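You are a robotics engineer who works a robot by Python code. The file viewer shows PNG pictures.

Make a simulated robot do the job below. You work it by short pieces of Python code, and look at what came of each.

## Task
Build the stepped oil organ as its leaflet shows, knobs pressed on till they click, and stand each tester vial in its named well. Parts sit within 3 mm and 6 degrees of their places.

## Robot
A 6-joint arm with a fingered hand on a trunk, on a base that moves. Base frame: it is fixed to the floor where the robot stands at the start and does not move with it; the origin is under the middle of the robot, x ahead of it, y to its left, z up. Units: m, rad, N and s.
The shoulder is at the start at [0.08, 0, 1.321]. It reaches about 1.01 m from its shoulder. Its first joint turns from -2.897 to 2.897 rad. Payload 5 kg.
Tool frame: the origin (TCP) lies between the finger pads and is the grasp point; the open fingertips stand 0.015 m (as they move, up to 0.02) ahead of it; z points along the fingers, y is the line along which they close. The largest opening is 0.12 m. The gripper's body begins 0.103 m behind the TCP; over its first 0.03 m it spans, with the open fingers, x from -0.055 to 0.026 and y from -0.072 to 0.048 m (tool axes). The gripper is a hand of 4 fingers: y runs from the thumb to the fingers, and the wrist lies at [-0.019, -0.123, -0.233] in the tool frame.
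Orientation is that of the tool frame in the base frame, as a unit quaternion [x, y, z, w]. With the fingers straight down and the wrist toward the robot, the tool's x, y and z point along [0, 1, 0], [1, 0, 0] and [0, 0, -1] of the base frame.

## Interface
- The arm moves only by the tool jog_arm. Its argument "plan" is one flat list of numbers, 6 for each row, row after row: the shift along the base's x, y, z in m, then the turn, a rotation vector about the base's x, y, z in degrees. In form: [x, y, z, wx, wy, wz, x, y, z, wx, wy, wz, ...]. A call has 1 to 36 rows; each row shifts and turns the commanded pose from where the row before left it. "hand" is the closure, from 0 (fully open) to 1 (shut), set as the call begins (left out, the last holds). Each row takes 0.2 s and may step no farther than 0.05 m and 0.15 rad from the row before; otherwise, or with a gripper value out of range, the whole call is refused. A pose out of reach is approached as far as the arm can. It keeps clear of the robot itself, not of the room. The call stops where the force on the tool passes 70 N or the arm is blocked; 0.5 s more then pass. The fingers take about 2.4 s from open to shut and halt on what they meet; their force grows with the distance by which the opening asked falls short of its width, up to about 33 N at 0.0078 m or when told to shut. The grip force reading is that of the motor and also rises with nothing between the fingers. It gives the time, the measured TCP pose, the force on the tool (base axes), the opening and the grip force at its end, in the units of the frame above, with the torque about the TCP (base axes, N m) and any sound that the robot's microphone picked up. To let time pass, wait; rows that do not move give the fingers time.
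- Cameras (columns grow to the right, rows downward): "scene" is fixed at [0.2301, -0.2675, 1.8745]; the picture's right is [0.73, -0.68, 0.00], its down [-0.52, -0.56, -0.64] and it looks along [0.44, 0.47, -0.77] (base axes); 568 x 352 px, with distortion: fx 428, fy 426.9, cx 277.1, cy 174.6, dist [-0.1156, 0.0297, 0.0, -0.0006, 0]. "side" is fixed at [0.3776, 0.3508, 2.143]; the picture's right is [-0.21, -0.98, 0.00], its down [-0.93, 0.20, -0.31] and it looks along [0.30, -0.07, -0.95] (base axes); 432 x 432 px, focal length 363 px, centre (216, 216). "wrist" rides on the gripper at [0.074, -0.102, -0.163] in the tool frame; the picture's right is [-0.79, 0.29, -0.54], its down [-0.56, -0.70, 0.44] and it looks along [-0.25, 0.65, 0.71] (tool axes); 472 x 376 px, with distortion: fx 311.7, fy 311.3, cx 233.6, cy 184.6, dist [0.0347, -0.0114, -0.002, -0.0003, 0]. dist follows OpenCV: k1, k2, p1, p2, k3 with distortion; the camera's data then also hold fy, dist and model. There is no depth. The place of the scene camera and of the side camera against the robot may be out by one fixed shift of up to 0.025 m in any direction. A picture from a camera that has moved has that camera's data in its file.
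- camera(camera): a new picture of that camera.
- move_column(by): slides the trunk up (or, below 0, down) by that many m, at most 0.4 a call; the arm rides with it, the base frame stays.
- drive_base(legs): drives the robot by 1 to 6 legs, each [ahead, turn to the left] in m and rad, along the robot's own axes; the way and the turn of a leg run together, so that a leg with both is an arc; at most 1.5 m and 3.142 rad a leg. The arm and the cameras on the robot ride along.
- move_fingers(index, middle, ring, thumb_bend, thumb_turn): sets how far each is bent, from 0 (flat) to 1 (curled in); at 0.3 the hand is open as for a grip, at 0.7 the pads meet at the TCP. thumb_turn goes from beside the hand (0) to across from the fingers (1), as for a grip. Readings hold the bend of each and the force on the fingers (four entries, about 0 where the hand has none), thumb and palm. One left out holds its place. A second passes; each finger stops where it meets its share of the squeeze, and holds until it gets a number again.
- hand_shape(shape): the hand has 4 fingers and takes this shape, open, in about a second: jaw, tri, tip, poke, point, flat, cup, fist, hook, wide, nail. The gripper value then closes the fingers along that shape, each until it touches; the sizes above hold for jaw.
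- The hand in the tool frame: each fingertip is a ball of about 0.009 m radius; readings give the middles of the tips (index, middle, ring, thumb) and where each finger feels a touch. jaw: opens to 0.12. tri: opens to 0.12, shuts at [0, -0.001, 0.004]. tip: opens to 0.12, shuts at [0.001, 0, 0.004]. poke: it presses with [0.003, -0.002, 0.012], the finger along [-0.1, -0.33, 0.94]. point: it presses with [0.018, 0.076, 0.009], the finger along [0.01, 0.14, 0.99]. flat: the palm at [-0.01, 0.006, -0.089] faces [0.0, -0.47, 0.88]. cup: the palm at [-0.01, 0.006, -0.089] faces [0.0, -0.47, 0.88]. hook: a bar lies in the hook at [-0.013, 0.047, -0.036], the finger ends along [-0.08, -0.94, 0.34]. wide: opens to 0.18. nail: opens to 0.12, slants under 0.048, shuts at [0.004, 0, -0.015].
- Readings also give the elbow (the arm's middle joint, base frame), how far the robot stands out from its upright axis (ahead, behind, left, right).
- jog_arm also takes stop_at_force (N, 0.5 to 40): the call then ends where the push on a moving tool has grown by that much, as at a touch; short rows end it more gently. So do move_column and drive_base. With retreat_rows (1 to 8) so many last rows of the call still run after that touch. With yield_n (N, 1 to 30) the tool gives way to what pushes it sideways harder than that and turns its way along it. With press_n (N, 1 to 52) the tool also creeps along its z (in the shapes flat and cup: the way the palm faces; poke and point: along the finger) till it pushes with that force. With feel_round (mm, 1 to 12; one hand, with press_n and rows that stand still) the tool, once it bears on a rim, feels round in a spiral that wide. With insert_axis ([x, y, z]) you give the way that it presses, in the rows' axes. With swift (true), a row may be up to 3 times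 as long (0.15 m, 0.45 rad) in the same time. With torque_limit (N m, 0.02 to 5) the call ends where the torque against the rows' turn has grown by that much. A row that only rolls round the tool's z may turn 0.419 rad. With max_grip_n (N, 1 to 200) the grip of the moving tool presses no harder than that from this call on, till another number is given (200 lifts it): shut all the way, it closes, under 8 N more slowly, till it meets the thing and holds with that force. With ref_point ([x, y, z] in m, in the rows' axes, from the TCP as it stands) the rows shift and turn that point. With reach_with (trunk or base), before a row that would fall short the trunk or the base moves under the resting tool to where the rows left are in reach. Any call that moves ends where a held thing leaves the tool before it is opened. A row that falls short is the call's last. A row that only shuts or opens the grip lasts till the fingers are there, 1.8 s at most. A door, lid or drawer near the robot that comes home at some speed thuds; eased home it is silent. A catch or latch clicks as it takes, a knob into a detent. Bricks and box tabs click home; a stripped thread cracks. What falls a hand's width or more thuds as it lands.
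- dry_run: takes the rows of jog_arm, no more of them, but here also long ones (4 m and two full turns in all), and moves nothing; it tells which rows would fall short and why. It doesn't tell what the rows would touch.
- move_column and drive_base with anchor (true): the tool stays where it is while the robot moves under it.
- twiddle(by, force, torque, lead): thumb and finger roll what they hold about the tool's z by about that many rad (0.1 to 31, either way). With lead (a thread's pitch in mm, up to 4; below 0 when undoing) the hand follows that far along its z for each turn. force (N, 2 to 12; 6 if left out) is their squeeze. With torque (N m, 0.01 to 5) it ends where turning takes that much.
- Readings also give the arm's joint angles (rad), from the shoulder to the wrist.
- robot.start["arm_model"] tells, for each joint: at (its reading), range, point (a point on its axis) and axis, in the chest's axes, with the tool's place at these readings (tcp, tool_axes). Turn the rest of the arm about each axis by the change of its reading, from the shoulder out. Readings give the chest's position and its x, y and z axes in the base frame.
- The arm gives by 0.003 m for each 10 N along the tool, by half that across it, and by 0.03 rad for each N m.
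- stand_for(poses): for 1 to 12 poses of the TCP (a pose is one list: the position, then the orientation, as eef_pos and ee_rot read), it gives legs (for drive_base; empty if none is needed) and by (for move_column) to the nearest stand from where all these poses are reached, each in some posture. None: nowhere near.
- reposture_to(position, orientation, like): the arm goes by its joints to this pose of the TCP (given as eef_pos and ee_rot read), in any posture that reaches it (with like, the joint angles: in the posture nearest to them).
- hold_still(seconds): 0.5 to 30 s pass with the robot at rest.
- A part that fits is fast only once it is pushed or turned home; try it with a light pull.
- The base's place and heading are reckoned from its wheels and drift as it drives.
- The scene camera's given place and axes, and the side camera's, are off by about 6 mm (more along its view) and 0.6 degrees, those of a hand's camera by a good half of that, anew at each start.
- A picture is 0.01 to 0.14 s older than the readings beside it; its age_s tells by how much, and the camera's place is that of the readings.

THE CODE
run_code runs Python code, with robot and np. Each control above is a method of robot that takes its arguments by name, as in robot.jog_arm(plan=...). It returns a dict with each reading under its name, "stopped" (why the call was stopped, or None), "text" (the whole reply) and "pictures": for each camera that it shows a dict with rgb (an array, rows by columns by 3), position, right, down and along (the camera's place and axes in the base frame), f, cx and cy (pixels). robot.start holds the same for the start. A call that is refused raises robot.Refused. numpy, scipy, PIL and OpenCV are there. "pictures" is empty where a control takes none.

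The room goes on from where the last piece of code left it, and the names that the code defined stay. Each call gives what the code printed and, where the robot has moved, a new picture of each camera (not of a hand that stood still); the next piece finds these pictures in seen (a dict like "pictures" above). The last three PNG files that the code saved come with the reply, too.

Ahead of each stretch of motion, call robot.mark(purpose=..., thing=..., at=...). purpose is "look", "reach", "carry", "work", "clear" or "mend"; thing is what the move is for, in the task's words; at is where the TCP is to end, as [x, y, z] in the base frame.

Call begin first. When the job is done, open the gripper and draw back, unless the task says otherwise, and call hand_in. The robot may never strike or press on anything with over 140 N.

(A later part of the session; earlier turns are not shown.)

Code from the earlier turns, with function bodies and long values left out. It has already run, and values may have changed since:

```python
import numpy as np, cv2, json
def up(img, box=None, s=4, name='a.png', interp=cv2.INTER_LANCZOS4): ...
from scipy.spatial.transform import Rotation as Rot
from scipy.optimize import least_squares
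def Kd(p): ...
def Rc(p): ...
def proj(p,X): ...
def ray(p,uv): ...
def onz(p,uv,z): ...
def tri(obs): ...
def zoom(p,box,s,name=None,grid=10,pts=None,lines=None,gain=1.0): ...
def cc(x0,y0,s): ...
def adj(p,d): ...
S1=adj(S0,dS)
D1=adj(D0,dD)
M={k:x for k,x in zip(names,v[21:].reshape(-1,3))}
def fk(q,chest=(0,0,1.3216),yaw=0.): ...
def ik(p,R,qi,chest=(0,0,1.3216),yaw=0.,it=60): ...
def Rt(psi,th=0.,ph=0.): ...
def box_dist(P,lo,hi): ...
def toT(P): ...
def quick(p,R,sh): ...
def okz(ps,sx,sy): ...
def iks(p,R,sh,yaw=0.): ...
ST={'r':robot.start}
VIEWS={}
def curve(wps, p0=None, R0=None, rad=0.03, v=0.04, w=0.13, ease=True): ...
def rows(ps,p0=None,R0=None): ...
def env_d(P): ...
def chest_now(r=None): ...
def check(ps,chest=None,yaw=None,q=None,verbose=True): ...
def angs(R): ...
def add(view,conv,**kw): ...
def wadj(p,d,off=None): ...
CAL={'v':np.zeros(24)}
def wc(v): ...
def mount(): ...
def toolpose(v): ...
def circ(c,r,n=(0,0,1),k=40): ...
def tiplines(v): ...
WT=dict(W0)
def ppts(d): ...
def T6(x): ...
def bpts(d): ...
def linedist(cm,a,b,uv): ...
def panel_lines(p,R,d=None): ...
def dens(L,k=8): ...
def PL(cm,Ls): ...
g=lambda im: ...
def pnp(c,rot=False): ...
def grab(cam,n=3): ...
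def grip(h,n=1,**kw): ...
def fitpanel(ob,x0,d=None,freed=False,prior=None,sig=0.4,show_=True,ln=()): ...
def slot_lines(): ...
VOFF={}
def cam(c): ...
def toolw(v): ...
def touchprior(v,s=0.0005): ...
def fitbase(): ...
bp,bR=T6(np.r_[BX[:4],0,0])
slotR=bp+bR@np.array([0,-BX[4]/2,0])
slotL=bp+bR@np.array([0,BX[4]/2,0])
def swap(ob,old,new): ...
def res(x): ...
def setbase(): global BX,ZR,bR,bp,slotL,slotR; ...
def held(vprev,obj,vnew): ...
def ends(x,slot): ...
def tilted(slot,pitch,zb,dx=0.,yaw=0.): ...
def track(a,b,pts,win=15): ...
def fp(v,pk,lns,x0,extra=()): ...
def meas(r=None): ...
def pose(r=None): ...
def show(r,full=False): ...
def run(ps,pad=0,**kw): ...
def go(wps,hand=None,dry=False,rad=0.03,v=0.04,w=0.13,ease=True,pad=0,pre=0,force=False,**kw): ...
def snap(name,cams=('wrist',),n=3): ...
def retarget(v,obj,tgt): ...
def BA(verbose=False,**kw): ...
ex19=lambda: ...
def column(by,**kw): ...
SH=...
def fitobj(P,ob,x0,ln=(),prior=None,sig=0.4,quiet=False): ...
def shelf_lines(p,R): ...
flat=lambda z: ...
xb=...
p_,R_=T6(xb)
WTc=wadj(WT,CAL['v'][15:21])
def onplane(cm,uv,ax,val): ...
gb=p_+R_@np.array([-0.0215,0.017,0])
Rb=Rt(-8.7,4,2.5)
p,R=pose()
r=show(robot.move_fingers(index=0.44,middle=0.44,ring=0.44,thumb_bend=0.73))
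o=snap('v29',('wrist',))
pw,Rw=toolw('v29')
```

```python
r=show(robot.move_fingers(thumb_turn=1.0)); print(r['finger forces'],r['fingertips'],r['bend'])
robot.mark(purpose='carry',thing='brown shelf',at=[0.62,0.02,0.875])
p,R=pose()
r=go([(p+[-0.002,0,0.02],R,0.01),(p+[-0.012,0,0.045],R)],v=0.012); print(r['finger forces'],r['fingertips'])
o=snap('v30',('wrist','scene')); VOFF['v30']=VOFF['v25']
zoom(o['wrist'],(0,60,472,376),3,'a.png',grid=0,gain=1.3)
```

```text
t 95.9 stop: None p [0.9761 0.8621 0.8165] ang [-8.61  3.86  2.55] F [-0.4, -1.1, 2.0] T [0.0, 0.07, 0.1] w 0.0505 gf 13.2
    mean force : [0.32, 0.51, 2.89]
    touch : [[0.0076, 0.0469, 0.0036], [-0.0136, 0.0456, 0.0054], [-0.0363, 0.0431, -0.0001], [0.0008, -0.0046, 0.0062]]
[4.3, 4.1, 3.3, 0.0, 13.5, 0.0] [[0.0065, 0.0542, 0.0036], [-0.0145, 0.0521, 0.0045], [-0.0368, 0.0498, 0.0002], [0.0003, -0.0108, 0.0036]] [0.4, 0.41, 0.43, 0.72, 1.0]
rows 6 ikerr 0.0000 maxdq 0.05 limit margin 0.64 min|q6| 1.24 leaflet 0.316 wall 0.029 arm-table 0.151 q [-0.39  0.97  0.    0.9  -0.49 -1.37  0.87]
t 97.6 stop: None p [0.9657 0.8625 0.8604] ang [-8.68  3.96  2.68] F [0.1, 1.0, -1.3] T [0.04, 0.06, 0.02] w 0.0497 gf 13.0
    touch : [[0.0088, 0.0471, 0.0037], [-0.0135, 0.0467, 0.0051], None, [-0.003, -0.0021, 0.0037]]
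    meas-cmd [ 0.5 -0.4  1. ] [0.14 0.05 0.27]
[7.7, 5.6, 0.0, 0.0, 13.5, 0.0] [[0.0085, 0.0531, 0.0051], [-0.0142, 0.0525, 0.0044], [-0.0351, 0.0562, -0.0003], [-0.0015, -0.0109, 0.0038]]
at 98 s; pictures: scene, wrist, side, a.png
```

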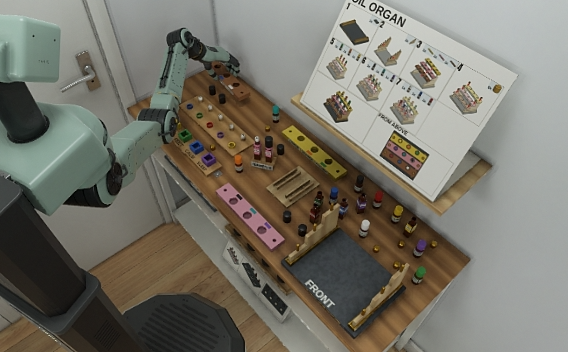

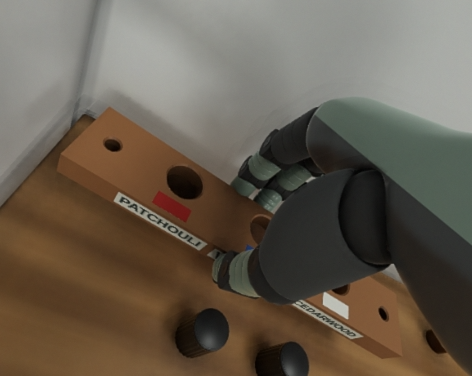

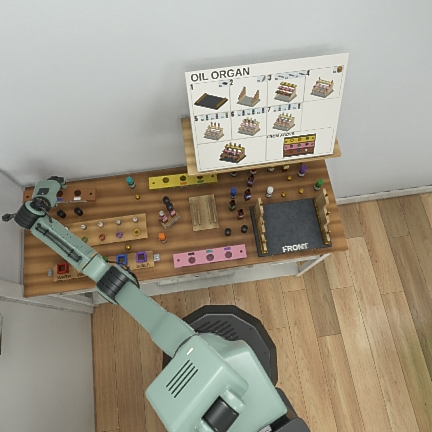

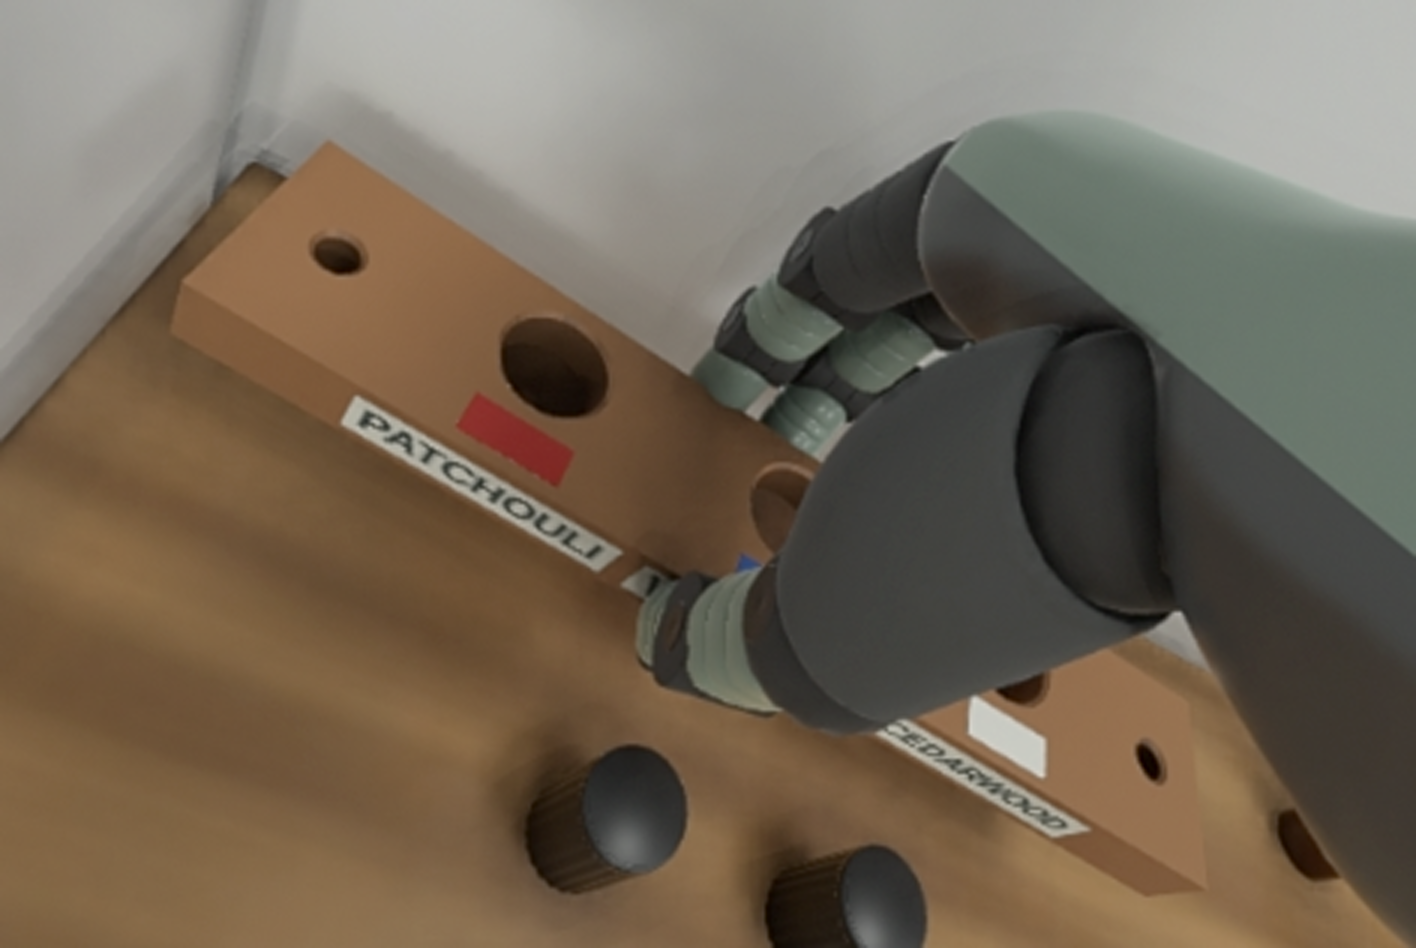

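```python
c=cc(0,60,3); W=cam('v30')
def touchpr(v,s=0.001):
    p,R=toolw(v); T=[p+R@np.array(t) for t in VIEWS[v]['r']['touch'] if t is not None]
    def f(x):
        pp,RR=T6(x); xs=[((t-pp)@RR)[0] for t in T]
        return np.array([(np.mean(xs[:-1])+xs[-1])/2/s])
    return f
pk=dict(hL=(339,252),hR=(1151,761),w1=(554,365),BL=(328,141),FL=(185,281),FL0=(172,332),BR=(1190,707),FR=(1207,888),FR0=(1150,896))
x30=fitobj(SH,[(W,k,c(*xy)) for k,xy in pk.items()],[0.985,0.84,0.86,-0.15,0,0],prior=touchpr('v30'))
pp,RR=T6(x30); pw,Rw=toolw('v30'); print([np.round((pw+Rw@np.array(t)-pp)@RR,4) for t in VIEWS['v30']['r']['touch'] if t is not None])
zoom(VIEWS['v30']['wrist'],(0,60,472,376),3,'a.png',grid=0,gain=1.3,lines=PL(W,shelf_lines(pp,RR)))
setbase()
def pinpred():
    return {s+str(i+1):sl+bR@np.array([0.058*(i-1),0,0.040*(i+1)+0.0275]) for s,sl in (('L',slotL),('R',slotR)) for i in range(3)}
PP=pinpred(); print(PP)
SS=grab('scene',6); DD=grab('side',6)
zoom(SS,(275,190,425,340),8,'b.png',gain=1.3,grid=0,pts=proj(S1,list(PP.values())))
zoom(DD,(240,185,345,265),12,'c.png',gain=1.3,grid=0,pts=proj(D1,list(PP.values())))
```

```text
p [0.9853 0.8394 0.8588] ypr [-8.64 -1.52  0.86] sd mm [0.4 0.3 0.5] [0.22 0.59 0.31] res [ 0.9  1.1 -0.5 -0.6  0.7 -0.3 -0.1  0.4 -0.9 -0.1 -0.1 -0.3  0.3 -1.3  0.4  0.7 -1.2  0.3 -0.1]
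[array([ 0.0245,  0.0287, -0.0003]), array([ 0.0241,  0.0065, -0.003 ]), array([-0.0247,  0.0171, -0.002 ])]
[ 0.6994  0.0024  0.8211 -0.0564  0.2364  0.0211  0.1848  0.0147  0.28    0.2   ] -3.2294746006601622 [-0.3  0.1  0.2 -0.   0.7 -0.2  0.4 -0.7 -0.2 -0.4  0.3 -0.   0.1 -0.2 -0.6 -0.2  0.3  0.2 -0.  -0.2 -0.5  0.7 -0.4 -0.3  0.6  0.1  0.7  0.2  0.  -1.  -0.9
 -0.6  0.1 -0.4 -0.7  0.2 -0.3  0.3  0.4 -0.6  0.2 -1.   0.1  0.7 -0.1  0.4  0.4 -0.5  0.1 -0.9 -0.1  0.4 -0.5  0.1  0.6 -0.6 -0.3 -1.  -0.5  1.1 -1.5 -0.5
 -0.5  0.3  0.5  0.3  2.   1.9 -0.   1.8  0.6  0.1 -0.2 -2.1 -0.8 -0.8 -0.8 -2.1  0.6  0.8  0.5  0.7  0.9 -0.1 -0.1  0.3  0.7  0.   0.6 -0.8  0.   0. ]
[ 0.6927 -0.1156  0.8211] [0.706  0.1205 0.8211] 0.8358473162575857
{'L1': array([0.6481, 0.1237, 0.8886]), 'L2': array([0.706 , 0.1205, 0.9286]), 'L3': array([0.7639, 0.1172, 0.9686]), 'R1': array([ 0.6348, -0.1123,  0.8886]), 'R2': array([ 0.6927, -0.1156,  0.9286]), 'R3': array([ 0.7506, -0.1188,  0.9686])}
at 98 s; pictures: a.png, b.png, c.png
```

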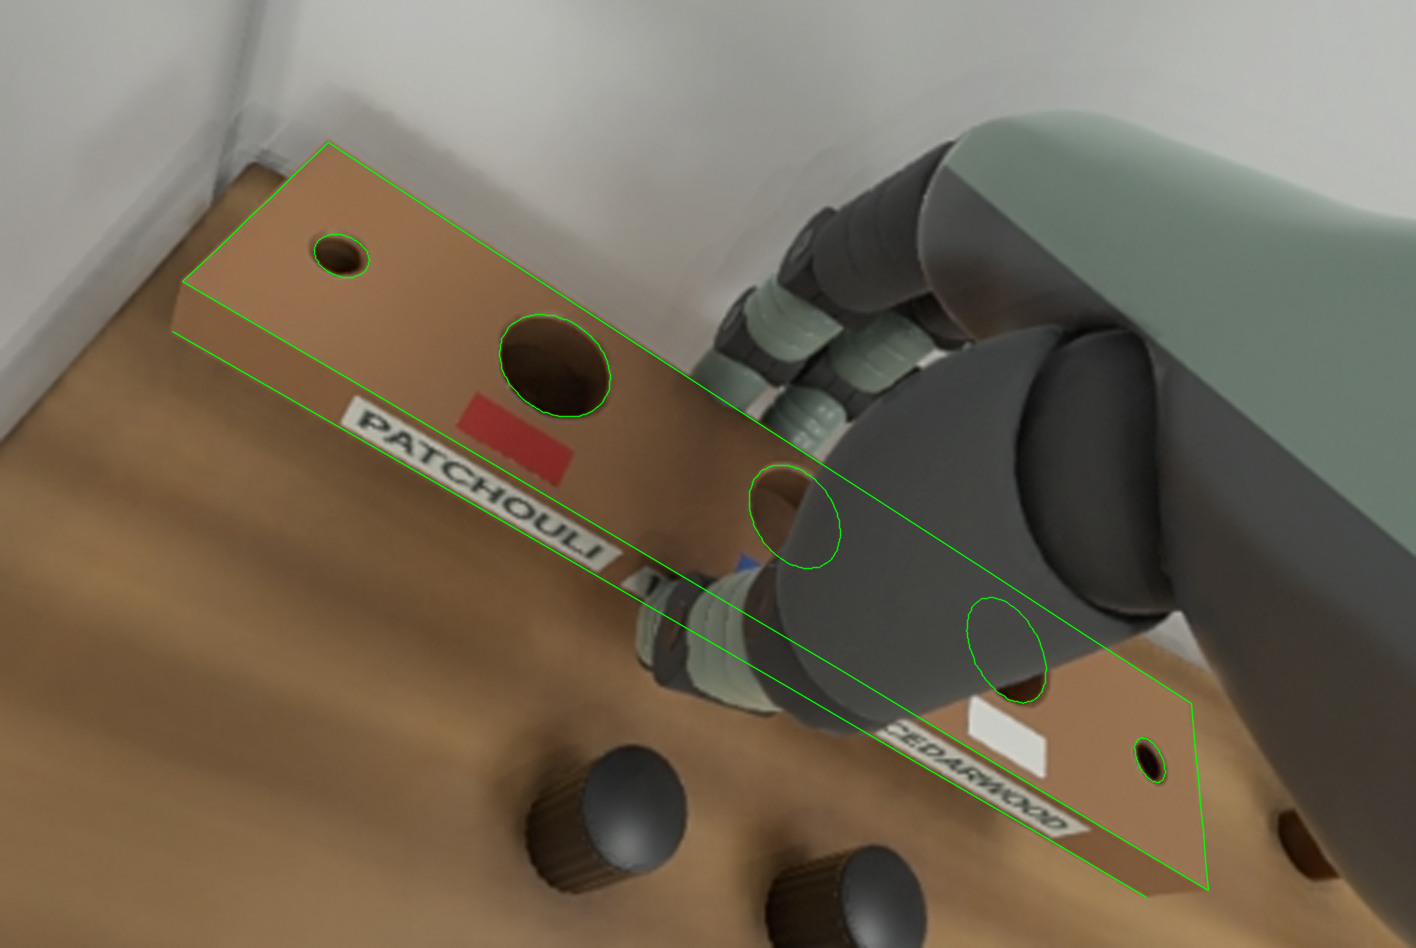

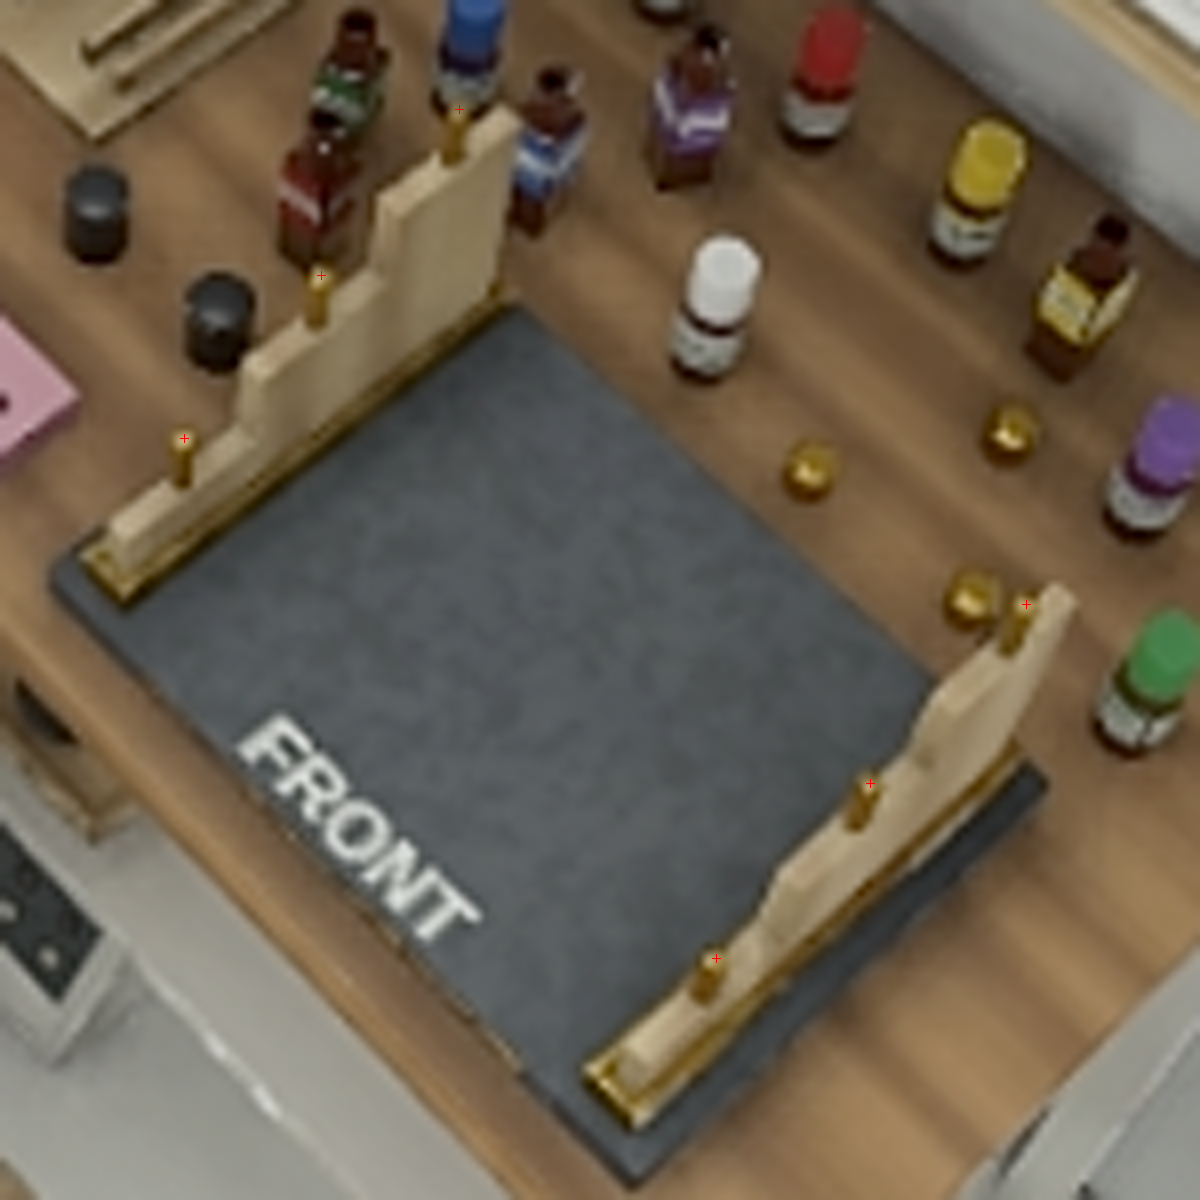

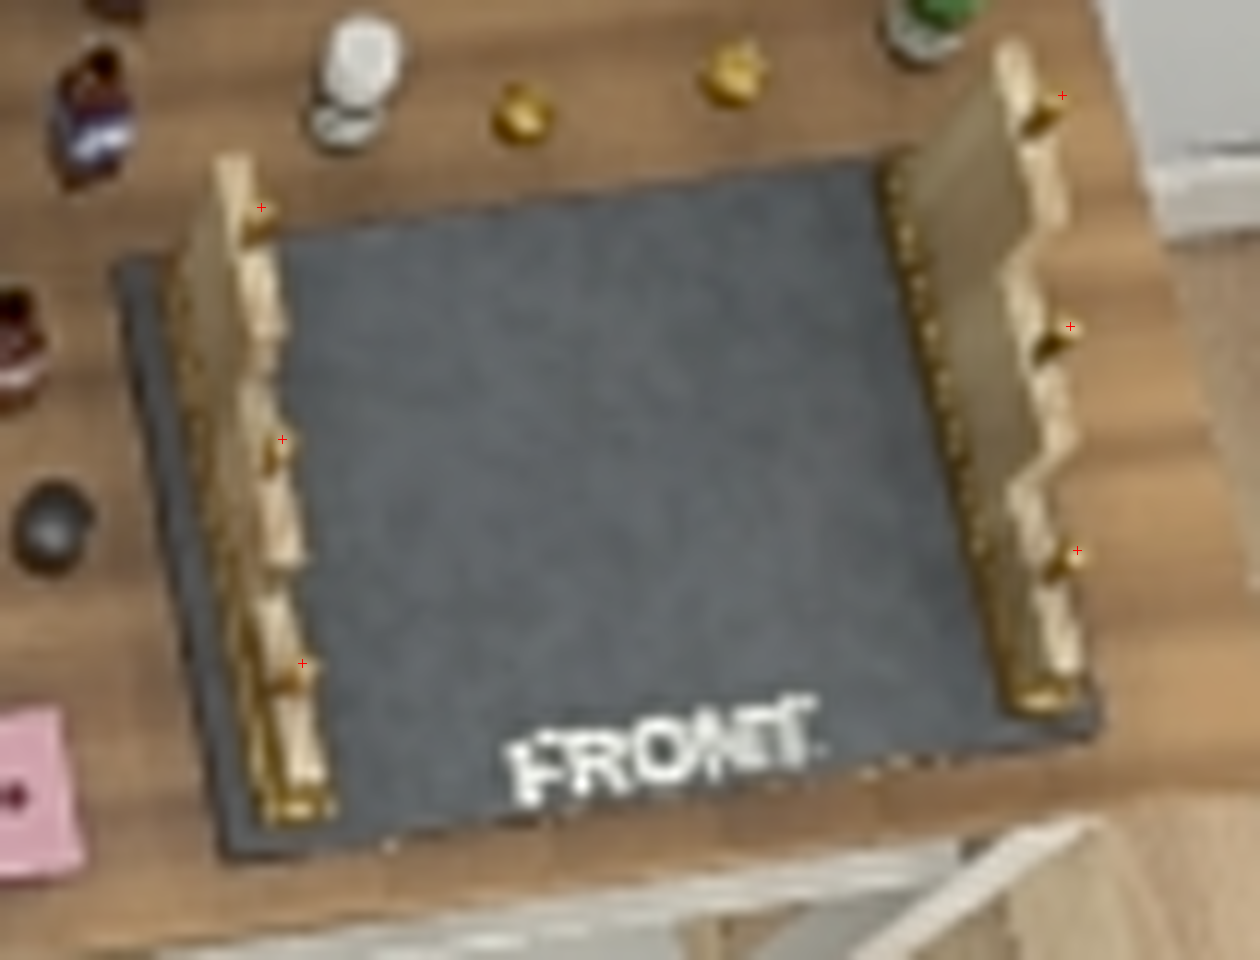

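```python
def setSH(hl=0.135,hw=0.025,th=0.018,hs=0.118):
    global SH
    SH=dict(hL=(0,hs,0),hR=(0,-hs,0),w1=(0.006,0.068,0),w2=(0.006,0,0),w3=(0.006,-0.068,0),BL=(hw,hl,0),BR=(hw,-hl,0),FL=(-hw,hl,0),FR=(-hw,-hl,0))
    for k in ('BL','BR','FL','FR'): SH[k+'0']=SH[k][:2]+(-th,)
pk28=dict(hL=(335,247),hR=(1159,760),w1=(550,359),BL=(323,137),FL=(180,272),FL0=(171,322),FR=(1219,887),FR0=(1160,893))
def res(x):
    setSH(*x[12:15]); r=[]
    for j,(v_,pk_) in enumerate((('v28',pk28),('v30',pk))):
        p,R=T6(x[6*j:6*j+6]); W=cam(v_); r+=[(proj(W,p+R@np.array(SH[k]))[0]-c(*xy))/0.4 for k,xy in pk_.items()]
    return np.concatenate(r+[[x[4]/0.001,x[5]/0.001]])
sol=least_squares(res,np.r_[xb,x30,0.135,0.025,0.018],x_scale=0.01); print(sol.x,np.round(sol.fun*0.4,1))
setSH(*sol.x[12:15]); x30=sol.x[6:12]
pp,RR=T6(x30); print([np.round((pw+Rw@np.array(t)-pp)@RR,4) for t in VIEWS['v30']['r']['touch'] if t is not None])
pts=np.array([c(339,252),c(554,365),c(475,400),c(1151,761),c(1045,745),c(620,553)])
r=robot.hold_still(seconds=2.0); show(r); print(r['finger forces'])
o=snap('v31',('wrist',)); VOFF['v31']=VOFF['v25']
print(np.round(track(VIEWS['v30']['wrist']['rgb'],o['wrist']['rgb'],pts,11)-pts,2).tolist())
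```

```text
[ 0.996   0.8416  0.8171 -0.1599 -0.0003  0.0004  0.9837  0.8397  0.8605 -0.1456 -0.0234  0.0229  0.1349  0.0245  0.017 ] [-0.3 -0.1  0.1 -0.7  0.5 -0.7  0.3  1.2  0.  -0.3 -0.5  0.  -0.  -0.2 -0.1  0.8 -0.2  0.5  0.3  0.3  0.7 -0.2 -0.2  0.6 -0.4  0.   0.2 -0.9 -0.2 -0.7  0.2
  0.4 -0.4 -0.1 -0.1  0.2]
[array([ 0.0262,  0.0284, -0.0022]), array([ 0.0257,  0.0062, -0.0047]), array([-0.0231,  0.017 , -0.0039])]
t 99.6 stop: None p [0.9658 0.8623 0.8602] ang [-8.7   3.94  2.66] F [0.7, 0.7, -1.3] T [0.05, 0.03, -0.02] w 0.0497 gf 14.4
    mean force : [-0.06, -0.09, -1.3]
    touch : [[0.0077, 0.0456, 0.0042], [-0.014, 0.0448, 0.0052], None, [0.0011, -0.0047, 0.0053]]
[8.0, 6.1, 0.1, 0.0, 14.3, 0.0]
[[5.79, -10.11], [4.53, -2.86], [-0.82, -7.33], [-3.13, 18.96], [-5.67, 13.44], [-4.98, -3.63]]
at 100 s; pictures: scene, wrist, side
```

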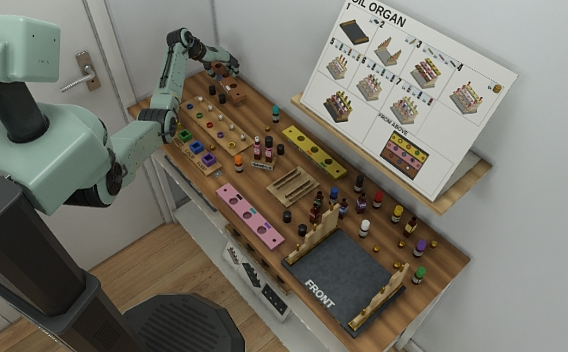

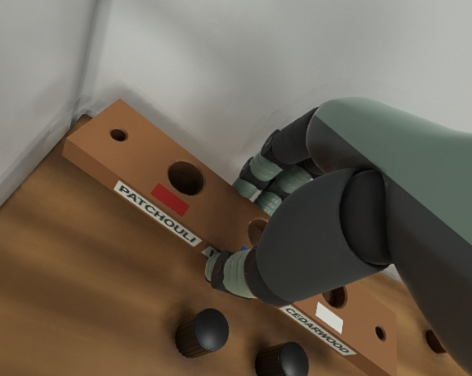

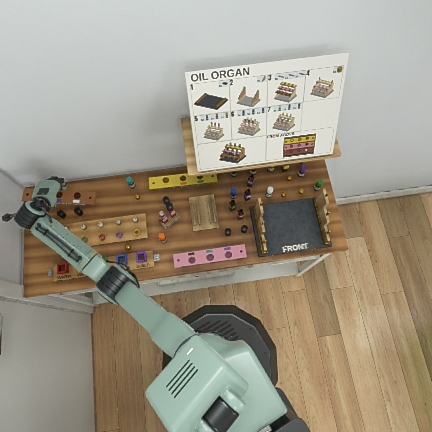

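```python
for v_ in ('v29','v30','v31'): print(v_,VIEWS[v_]['r']['bend'],VIEWS[v_]['r']['fingertips'],VIEWS[v_]['r']['finger forces'])
zoom(VIEWS['v31']['wrist'],(0,60,472,376),3,'a.png',grid=0,gain=1.3)
print(ST['r']['text'])
```

```text
v29 [0.41, 0.42, 0.44, 0.74, 1.0] [[0.0078, 0.0534, 0.005], [-0.0147, 0.0512, 0.0045], [-0.0369, 0.047, 0.0003], [0.0056, -0.0111, 0.0043]] [8.3, 7.9, 6.5, 0.1, 21.9, 0.0]
v30 [0.41, 0.4, 0.39, 0.74, 1.0] [[0.0085, 0.0531, 0.0051], [-0.0142, 0.0525, 0.0044], [-0.0351, 0.0562, -0.0003], [-0.0015, -0.0109, 0.0038]] [7.7, 5.6, 0.0, 0.0, 13.5, 0.0]
v31 [0.42, 0.42, 0.43, 0.72, 1.0] [[0.0078, 0.052, 0.0036], [-0.0141, 0.0499, 0.0043], [-0.0359, 0.0503, -0.0006], [0.0012, -0.0126, 0.0042]] [8.0, 6.1, 0.1, 0.0, 14.3, 0.0]
time_s: 99.6
eef_pos: [0.9652, 0.8617, 0.8603]
ee_rot: [0.759, 0.65, 0.041, -0.004]
ft_force: [0.7, 0.7, -1.3]
mean force: [-0.06, -0.09, -1.3]
wrist_torque: [0.05, 0.03, -0.02]
gripper_width: 0.0497
gripper_force: 14.4
shape: fingers
bend: [0.42, 0.42, 0.43, 0.72, 1.0]
finger forces: [8.0, 6.1, 0.1, 0.0, 14.3, 0.0]
fingertips: [[0.0078, 0.052, 0.0036], [-0.0141, 0.0499, 0.0043], [-0.0359, 0.0503, -0.0006], [0.0012, -0.0126, 0.0042]]
touch: [[0.0077, 0.0456, 0.0042], [-0.014, 0.0448, 0.0052], -, [0.0011, -0.0047, 0.0053]]
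joint angles: [-0.387, 0.96, 0.0, 0.925, -0.483, -1.377, 0.866]
elbow: [0.5739, 0.6267, 1.0207]
trunk travel left (down, up): [-0.499, 0.341]
robot x, y, heading: [0.2326, 0.3711, 0.329]
stands out: [0.926, 0.296, 0.363, 0.338]
chest position: [0.2301, 0.3682, 1.2204]
chest axes: [[0.946, 0.3242, -0.0003], [-0.3242, 0.946, -0.0001], [0.0002, 0.0002, 1.0]]
at 100 s; pictures: a.png
```

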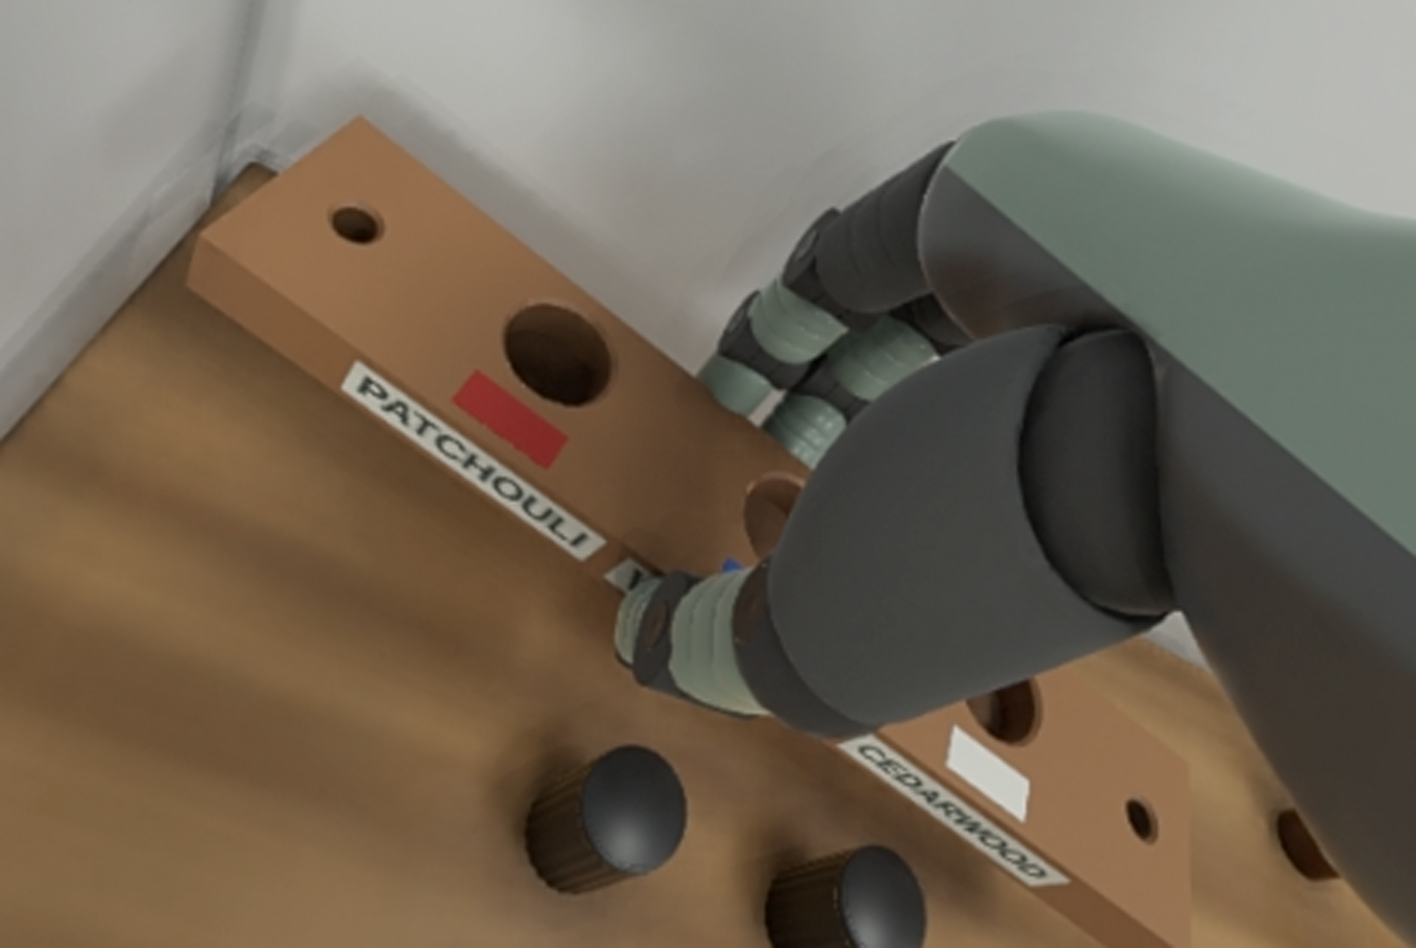

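```python
pk31=dict(hL=(357,224),hR=(1142,821),w1=(558,352),BL=(361,114),FL=(201,235),FL0=(187,284),BR=(1189,768))
x31=fitobj(SH,[(cam('v31'),k,c(*xy)) for k,xy in pk31.items()],x30,prior=touchpr('v31',0.002))
pp,RR=T6(x31); pw,Rw=toolw('v31'); print([np.round((pw+Rw@np.array(t)-pp)@RR,4) for t in VIEWS['v31']['r']['touch'] if t is not None])
pts=np.array([c(357,224),c(558,352),c(478,372),c(1142,821),c(1028,785),c(605,543)])
prev=VIEWS['v31']['wrist']['rgb']
r=show(robot.move_fingers(ring=0.33)); print(r['bend'],r['finger forces'],r['fingertips'])
w=grab('wrist',2); q=track(prev,w['rgb'],pts,11); print(np.round(q-pts,2).tolist()); pts=q; prev=w['rgb']
r=show(robot.hold_still(seconds=1.5)); print(r['bend'],r['finger forces'],r['fingertips'])
o=snap('v32',('wrist',)); VOFF['v32']=VOFF['v25']
q=track(prev,o['wrist']['rgb'],pts,11); print(np.round(q-pts,2).tolist()); pts=q
zoom(o['wrist'],(0,60,472,376),3,'a.png',grid=0,gain=1.3,pts=pts)
```

```text
p [0.9797 0.8415 0.8604] ypr [-14.03  -3.07   2.72] sd mm [0.4 0.3 0.5] [0.24 0.73 0.31] res [-0.2 -0.3 -0.1  0.2  1.3  0.1 -0.6  0.5 -0.2  0.1  0.6 -0.4  0.1 -0.2  0.4]
[array([ 0.0262,  0.0286, -0.0045]), array([ 0.0274,  0.0069, -0.006 ]), array([-0.0233,  0.0176, -0.0052])]
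t 100.4 stop: None p [0.9659 0.8623 0.8602] ang [-8.7   3.94  2.66] F [0.3, 0.1, -1.3] T [0.08, 0.02, -0.04] w 0.0497 gf 15.2
    mean force : [0.02, 0.0, -1.74]
    touch : [[0.0082, 0.0453, 0.0039], [-0.0139, 0.044, 0.005], None, [-0.0011, -0.005, 0.0032]]
[0.42, 0.42, 0.33, 0.72, 1.0] [7.2, 7.7, 0.0, 0.1, 15.0, 0.0] [[0.0078, 0.052, 0.0036], [-0.0135, 0.051, 0.0044], [-0.0357, 0.0648, 0.0003], [-0.0017, -0.0116, 0.0042]]
[[-2.59, 4.93], [-1.92, 2.21], [0.47, 4.16], [1.6, -6.67], [2.57, -4.19], [2.18, 2.98]]
t 101.9 stop: None p [0.9658 0.8623 0.8602] ang [-8.7   3.94  2.66] F [-1.1, -0.3, -0.7] T [-0.01, 0.04, -0.02] w 0.0497 gf 14.8
    mean force : [-0.12, 0.1, -1.41]
    touch : [[0.0083, 0.0452, 0.0037], [-0.0139, 0.0441, 0.0054], None, [-0.0014, -0.005, 0.0038]]
[0.42, 0.42, 0.33, 0.72, 1.0] [7.1, 7.7, 0.1, 0.0, 15.0, 0.0] [[0.0078, 0.052, 0.0036], [-0.0135, 0.051, 0.0044], [-0.0357, 0.0648, 0.0003], [-0.0017, -0.0116, 0.0042]]
[[0.09000000357627869, 0.36000001430511475], [-0.019999999552965164, -0.7099999785423279], [0.03999999910593033, 0.09000000357627869], [-0.029999999329447746, -0.38999998569488525], [0.07000000029802322, -0.23999999463558197], [0.03999999910593033, 0.25]]
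at 102 s; pictures: scene, wrist, side, a.png
```

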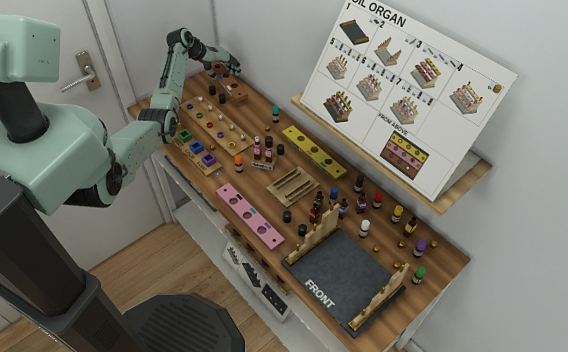

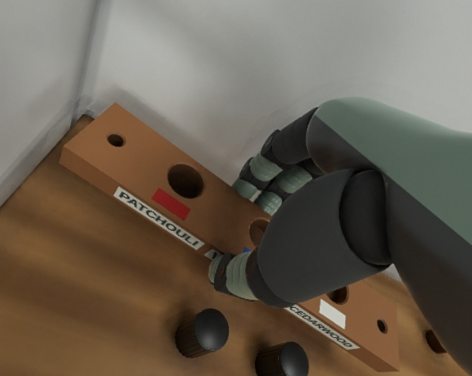

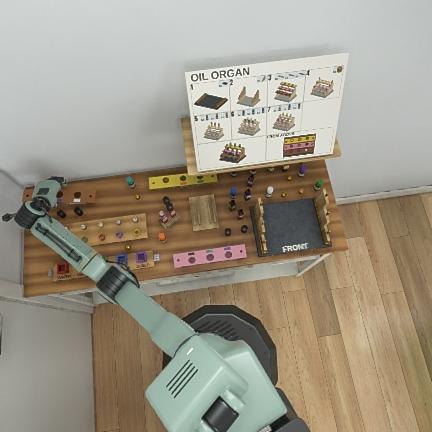

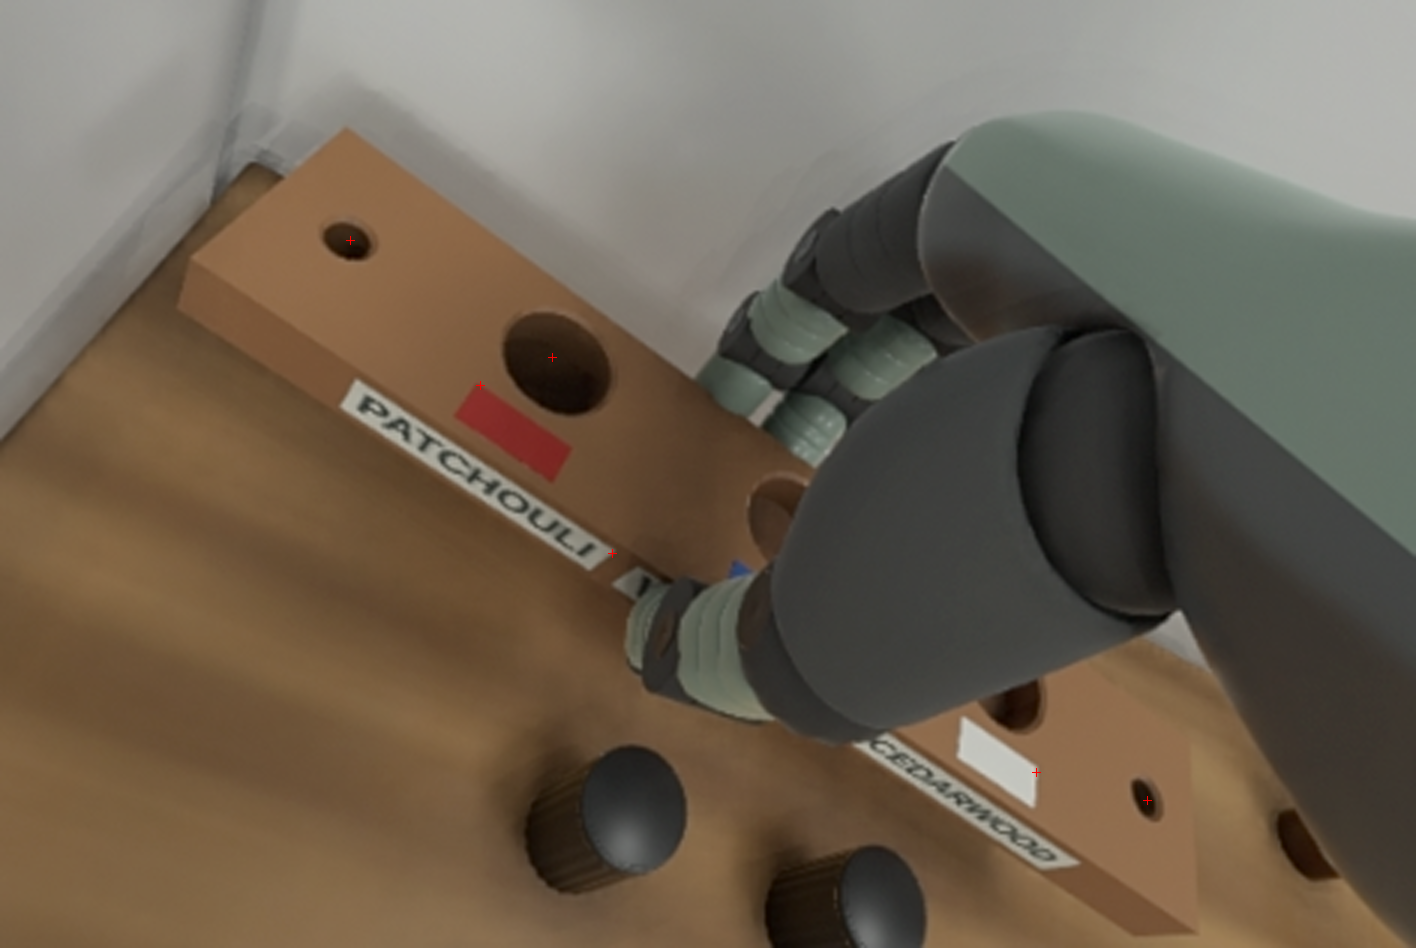

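```python
pk32=dict(hL=(349,241),hR=(1148,799),w1=(558,362),BL=(348,126),FL=(192,256),FL0=(178,305),BR=(1190,745),FR=(1198,931),FR0=(1137,937))
x32=fitobj(SH,[(cam('v32'),k,c(*xy)) for k,xy in pk32.items()],x31,prior=touchpr('v32',0.002))
def seat(i,gap):
    # pose of a shelf (top centre) with its underside gap above the pin tips of step i
    p=(PP['L%d'%i]+PP['R%d'%i])/2; d=PP['L%d'%i]-PP['R%d'%i]
    return p+[0,0,gap+0.017],Rot.from_euler('z',np.arctan2(d[1],d[0])-np.pi/2).as_matrix()
pn,Rn=retarget('v32',T6(x32),seat(1,0.05)); print(pn,angs(Rn))
p,R=pose()
robot.mark(purpose='carry',thing='brown shelf',at=[float(pn[0]),float(pn[1]),float(pn[2]-0.0775)])
m1=np.array([0.875,0.76,0.965])
ps=go([(p+[-0.02,-0.005,0.05],R),(m1,R)],dry=True); log,q=check(ps,verbose=False); ch,yw=chest_now()
ps2=curve([(np.array([0.66,0.40,0.985]),Rn,0.12),(np.array([pn[0],pn[1]+0.05,0.985]),Rn,0.03),(pn,Rn)],m1,R); log,q=check([(m1,R)],ch+[0,0,0.335],yw,q); log,q=check(ps2,ch+[0,0,0.335],yw,q)
```

```text
p [0.9802 0.8402 0.861 ] ypr [-11.34  -2.09   2.55] sd mm [0.4 0.3 0.5] [0.22 0.44 0.3 ] res [-0.1 -1.  -0.2  0.2  1.1 -0.4 -1.   0.4 -0.1  0.3  0.5 -0.  -0.1 -0.5  0.   0.9  0.1 -0.1  0.3]
[0.6235 0.0261 0.9539] [-0.98  1.37  0.55]
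rows 7 ikerr 0.0000 maxdq 0.18 limit margin 0.14 min|q6| 1.41 leaflet 0.323 wall 0.045 arm-table 0.098 q [-0.35  0.77  0.    1.68 -0.48 -1.87  0.58]
rows 1 ikerr 0.0000 maxdq 0.73 limit margin 0.87 min|q6| 1.14 leaflet 0.319 wall 0.126 arm-table 0.325 q [-0.35  0.46  0.    1.17 -0.51 -1.14  0.96]
rows 22 ikerr 0.0000 maxdq 0.17 limit margin 0.37 min|q6| 1.16 leaflet 0.108 wall 0.132 arm-table 0.312 q [ 1.44  0.14  0.    1.63  0.59 -1.47 -1.06]
at 102 s; pictures: none, as the robot has not moved
```

```python
r=go([(p+[-0.02,-0.005,0.05],R),(m1,R)],v=0.03)
r=column(0.335,anchor=True)
r=go([(np.array([0.66,0.40,0.985]),Rn,0.12),(np.array([pn[0],pn[1]+0.05,0.985]),Rn,0.03),(pn,Rn)],v=0.035,pad=1); print(r['finger forces'],r['bend'])
o=snap('v33',('wrist','scene','side'))
pred=held('v32',T6(x32),'v33'); del VOFF['v33']
zoom(o['wrist'],(0,60,472,376),3,'a.png',grid=0,gain=1.2,pts=proj(cam('v33'),list(PP.values())+[pred[0]+pred[1]@np.array(SH[k]) for k in ('hL','hR')]))
zoom(o['scene'],(265,190,425,340),7,'b.png',gain=1.3)
```

```text
rows 9 ikerr 0.0000 maxdq 0.13 limit margin 0.14 min|q6| 1.40 leaflet 0.323 wall 0.044 arm-table 0.098 q [-0.35  0.77  0.    1.68 -0.48 -1.87  0.58]
t 104.1 stop: None p [0.8749 0.7591 0.9649] ang [-8.82  4.03  2.75] F [0.3, -0.3, -1.1] T [0.01, 0.03, 0.0] w 0.0497 gf 15.2
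    touch : [[0.0083, 0.046, 0.0045], [-0.0136, 0.0439, 0.0049], None, [-0.0021, -0.0052, 0.0038]]
    meas-cmd [-0.1 -0.9 -0.1] [ 0.2  -0.03  0.12]
t 109.4 stop: None p [0.875  0.7593 0.9645] ang [-8.75  3.99  2.6 ] F [-0.7, 0.2, -2.0] T [0.05, -0.03, -0.02] w 0.0497 gf 15.3
    touch : [[0.0079, 0.0452, 0.0039], [-0.0145, 0.044, 0.0046], None, [-0.0023, -0.004, 0.0045]]
    meas-cmd [ 0.  -0.7 -0.5] [0.2319, 0.3684, 1.5538]
rows 25 ikerr 0.0000 maxdq 0.15 limit margin 0.37 min|q6| 1.16 leaflet 0.108 wall 0.131 arm-table 0.310 q [ 1.45  0.14  0.    1.63  0.59 -1.47 -1.06]
t 112.3 stop: None p [0.6898 0.4369 0.9834] ang [-1.72  1.95  0.79] F [-0.3, -0.3, -1.6] T [0.03, 0.04, -0.01] w 0.0494 gf 14.4
    touch : [[0.0074, 0.0449, 0.0046], [-0.014, 0.0427, 0.0046], None, [-0.002, -0.0055, 0.0046]]
    out of reach, approached as far as the arm can : row 12 (row 12: the arm would meet the robot's body; short by 0.013 m and 0.0 rad)
    meas-cmd [ 66.3 410.8  29.6] [ 0.58 -0.25 -0.75]
[7.2, 7.7, 0.0, 0.0, 14.8, 0.1] [0.42, 0.42, 0.33, 0.72, 1.0]
at 112 s; pictures: scene, wrist, side, a.png, b.png
```

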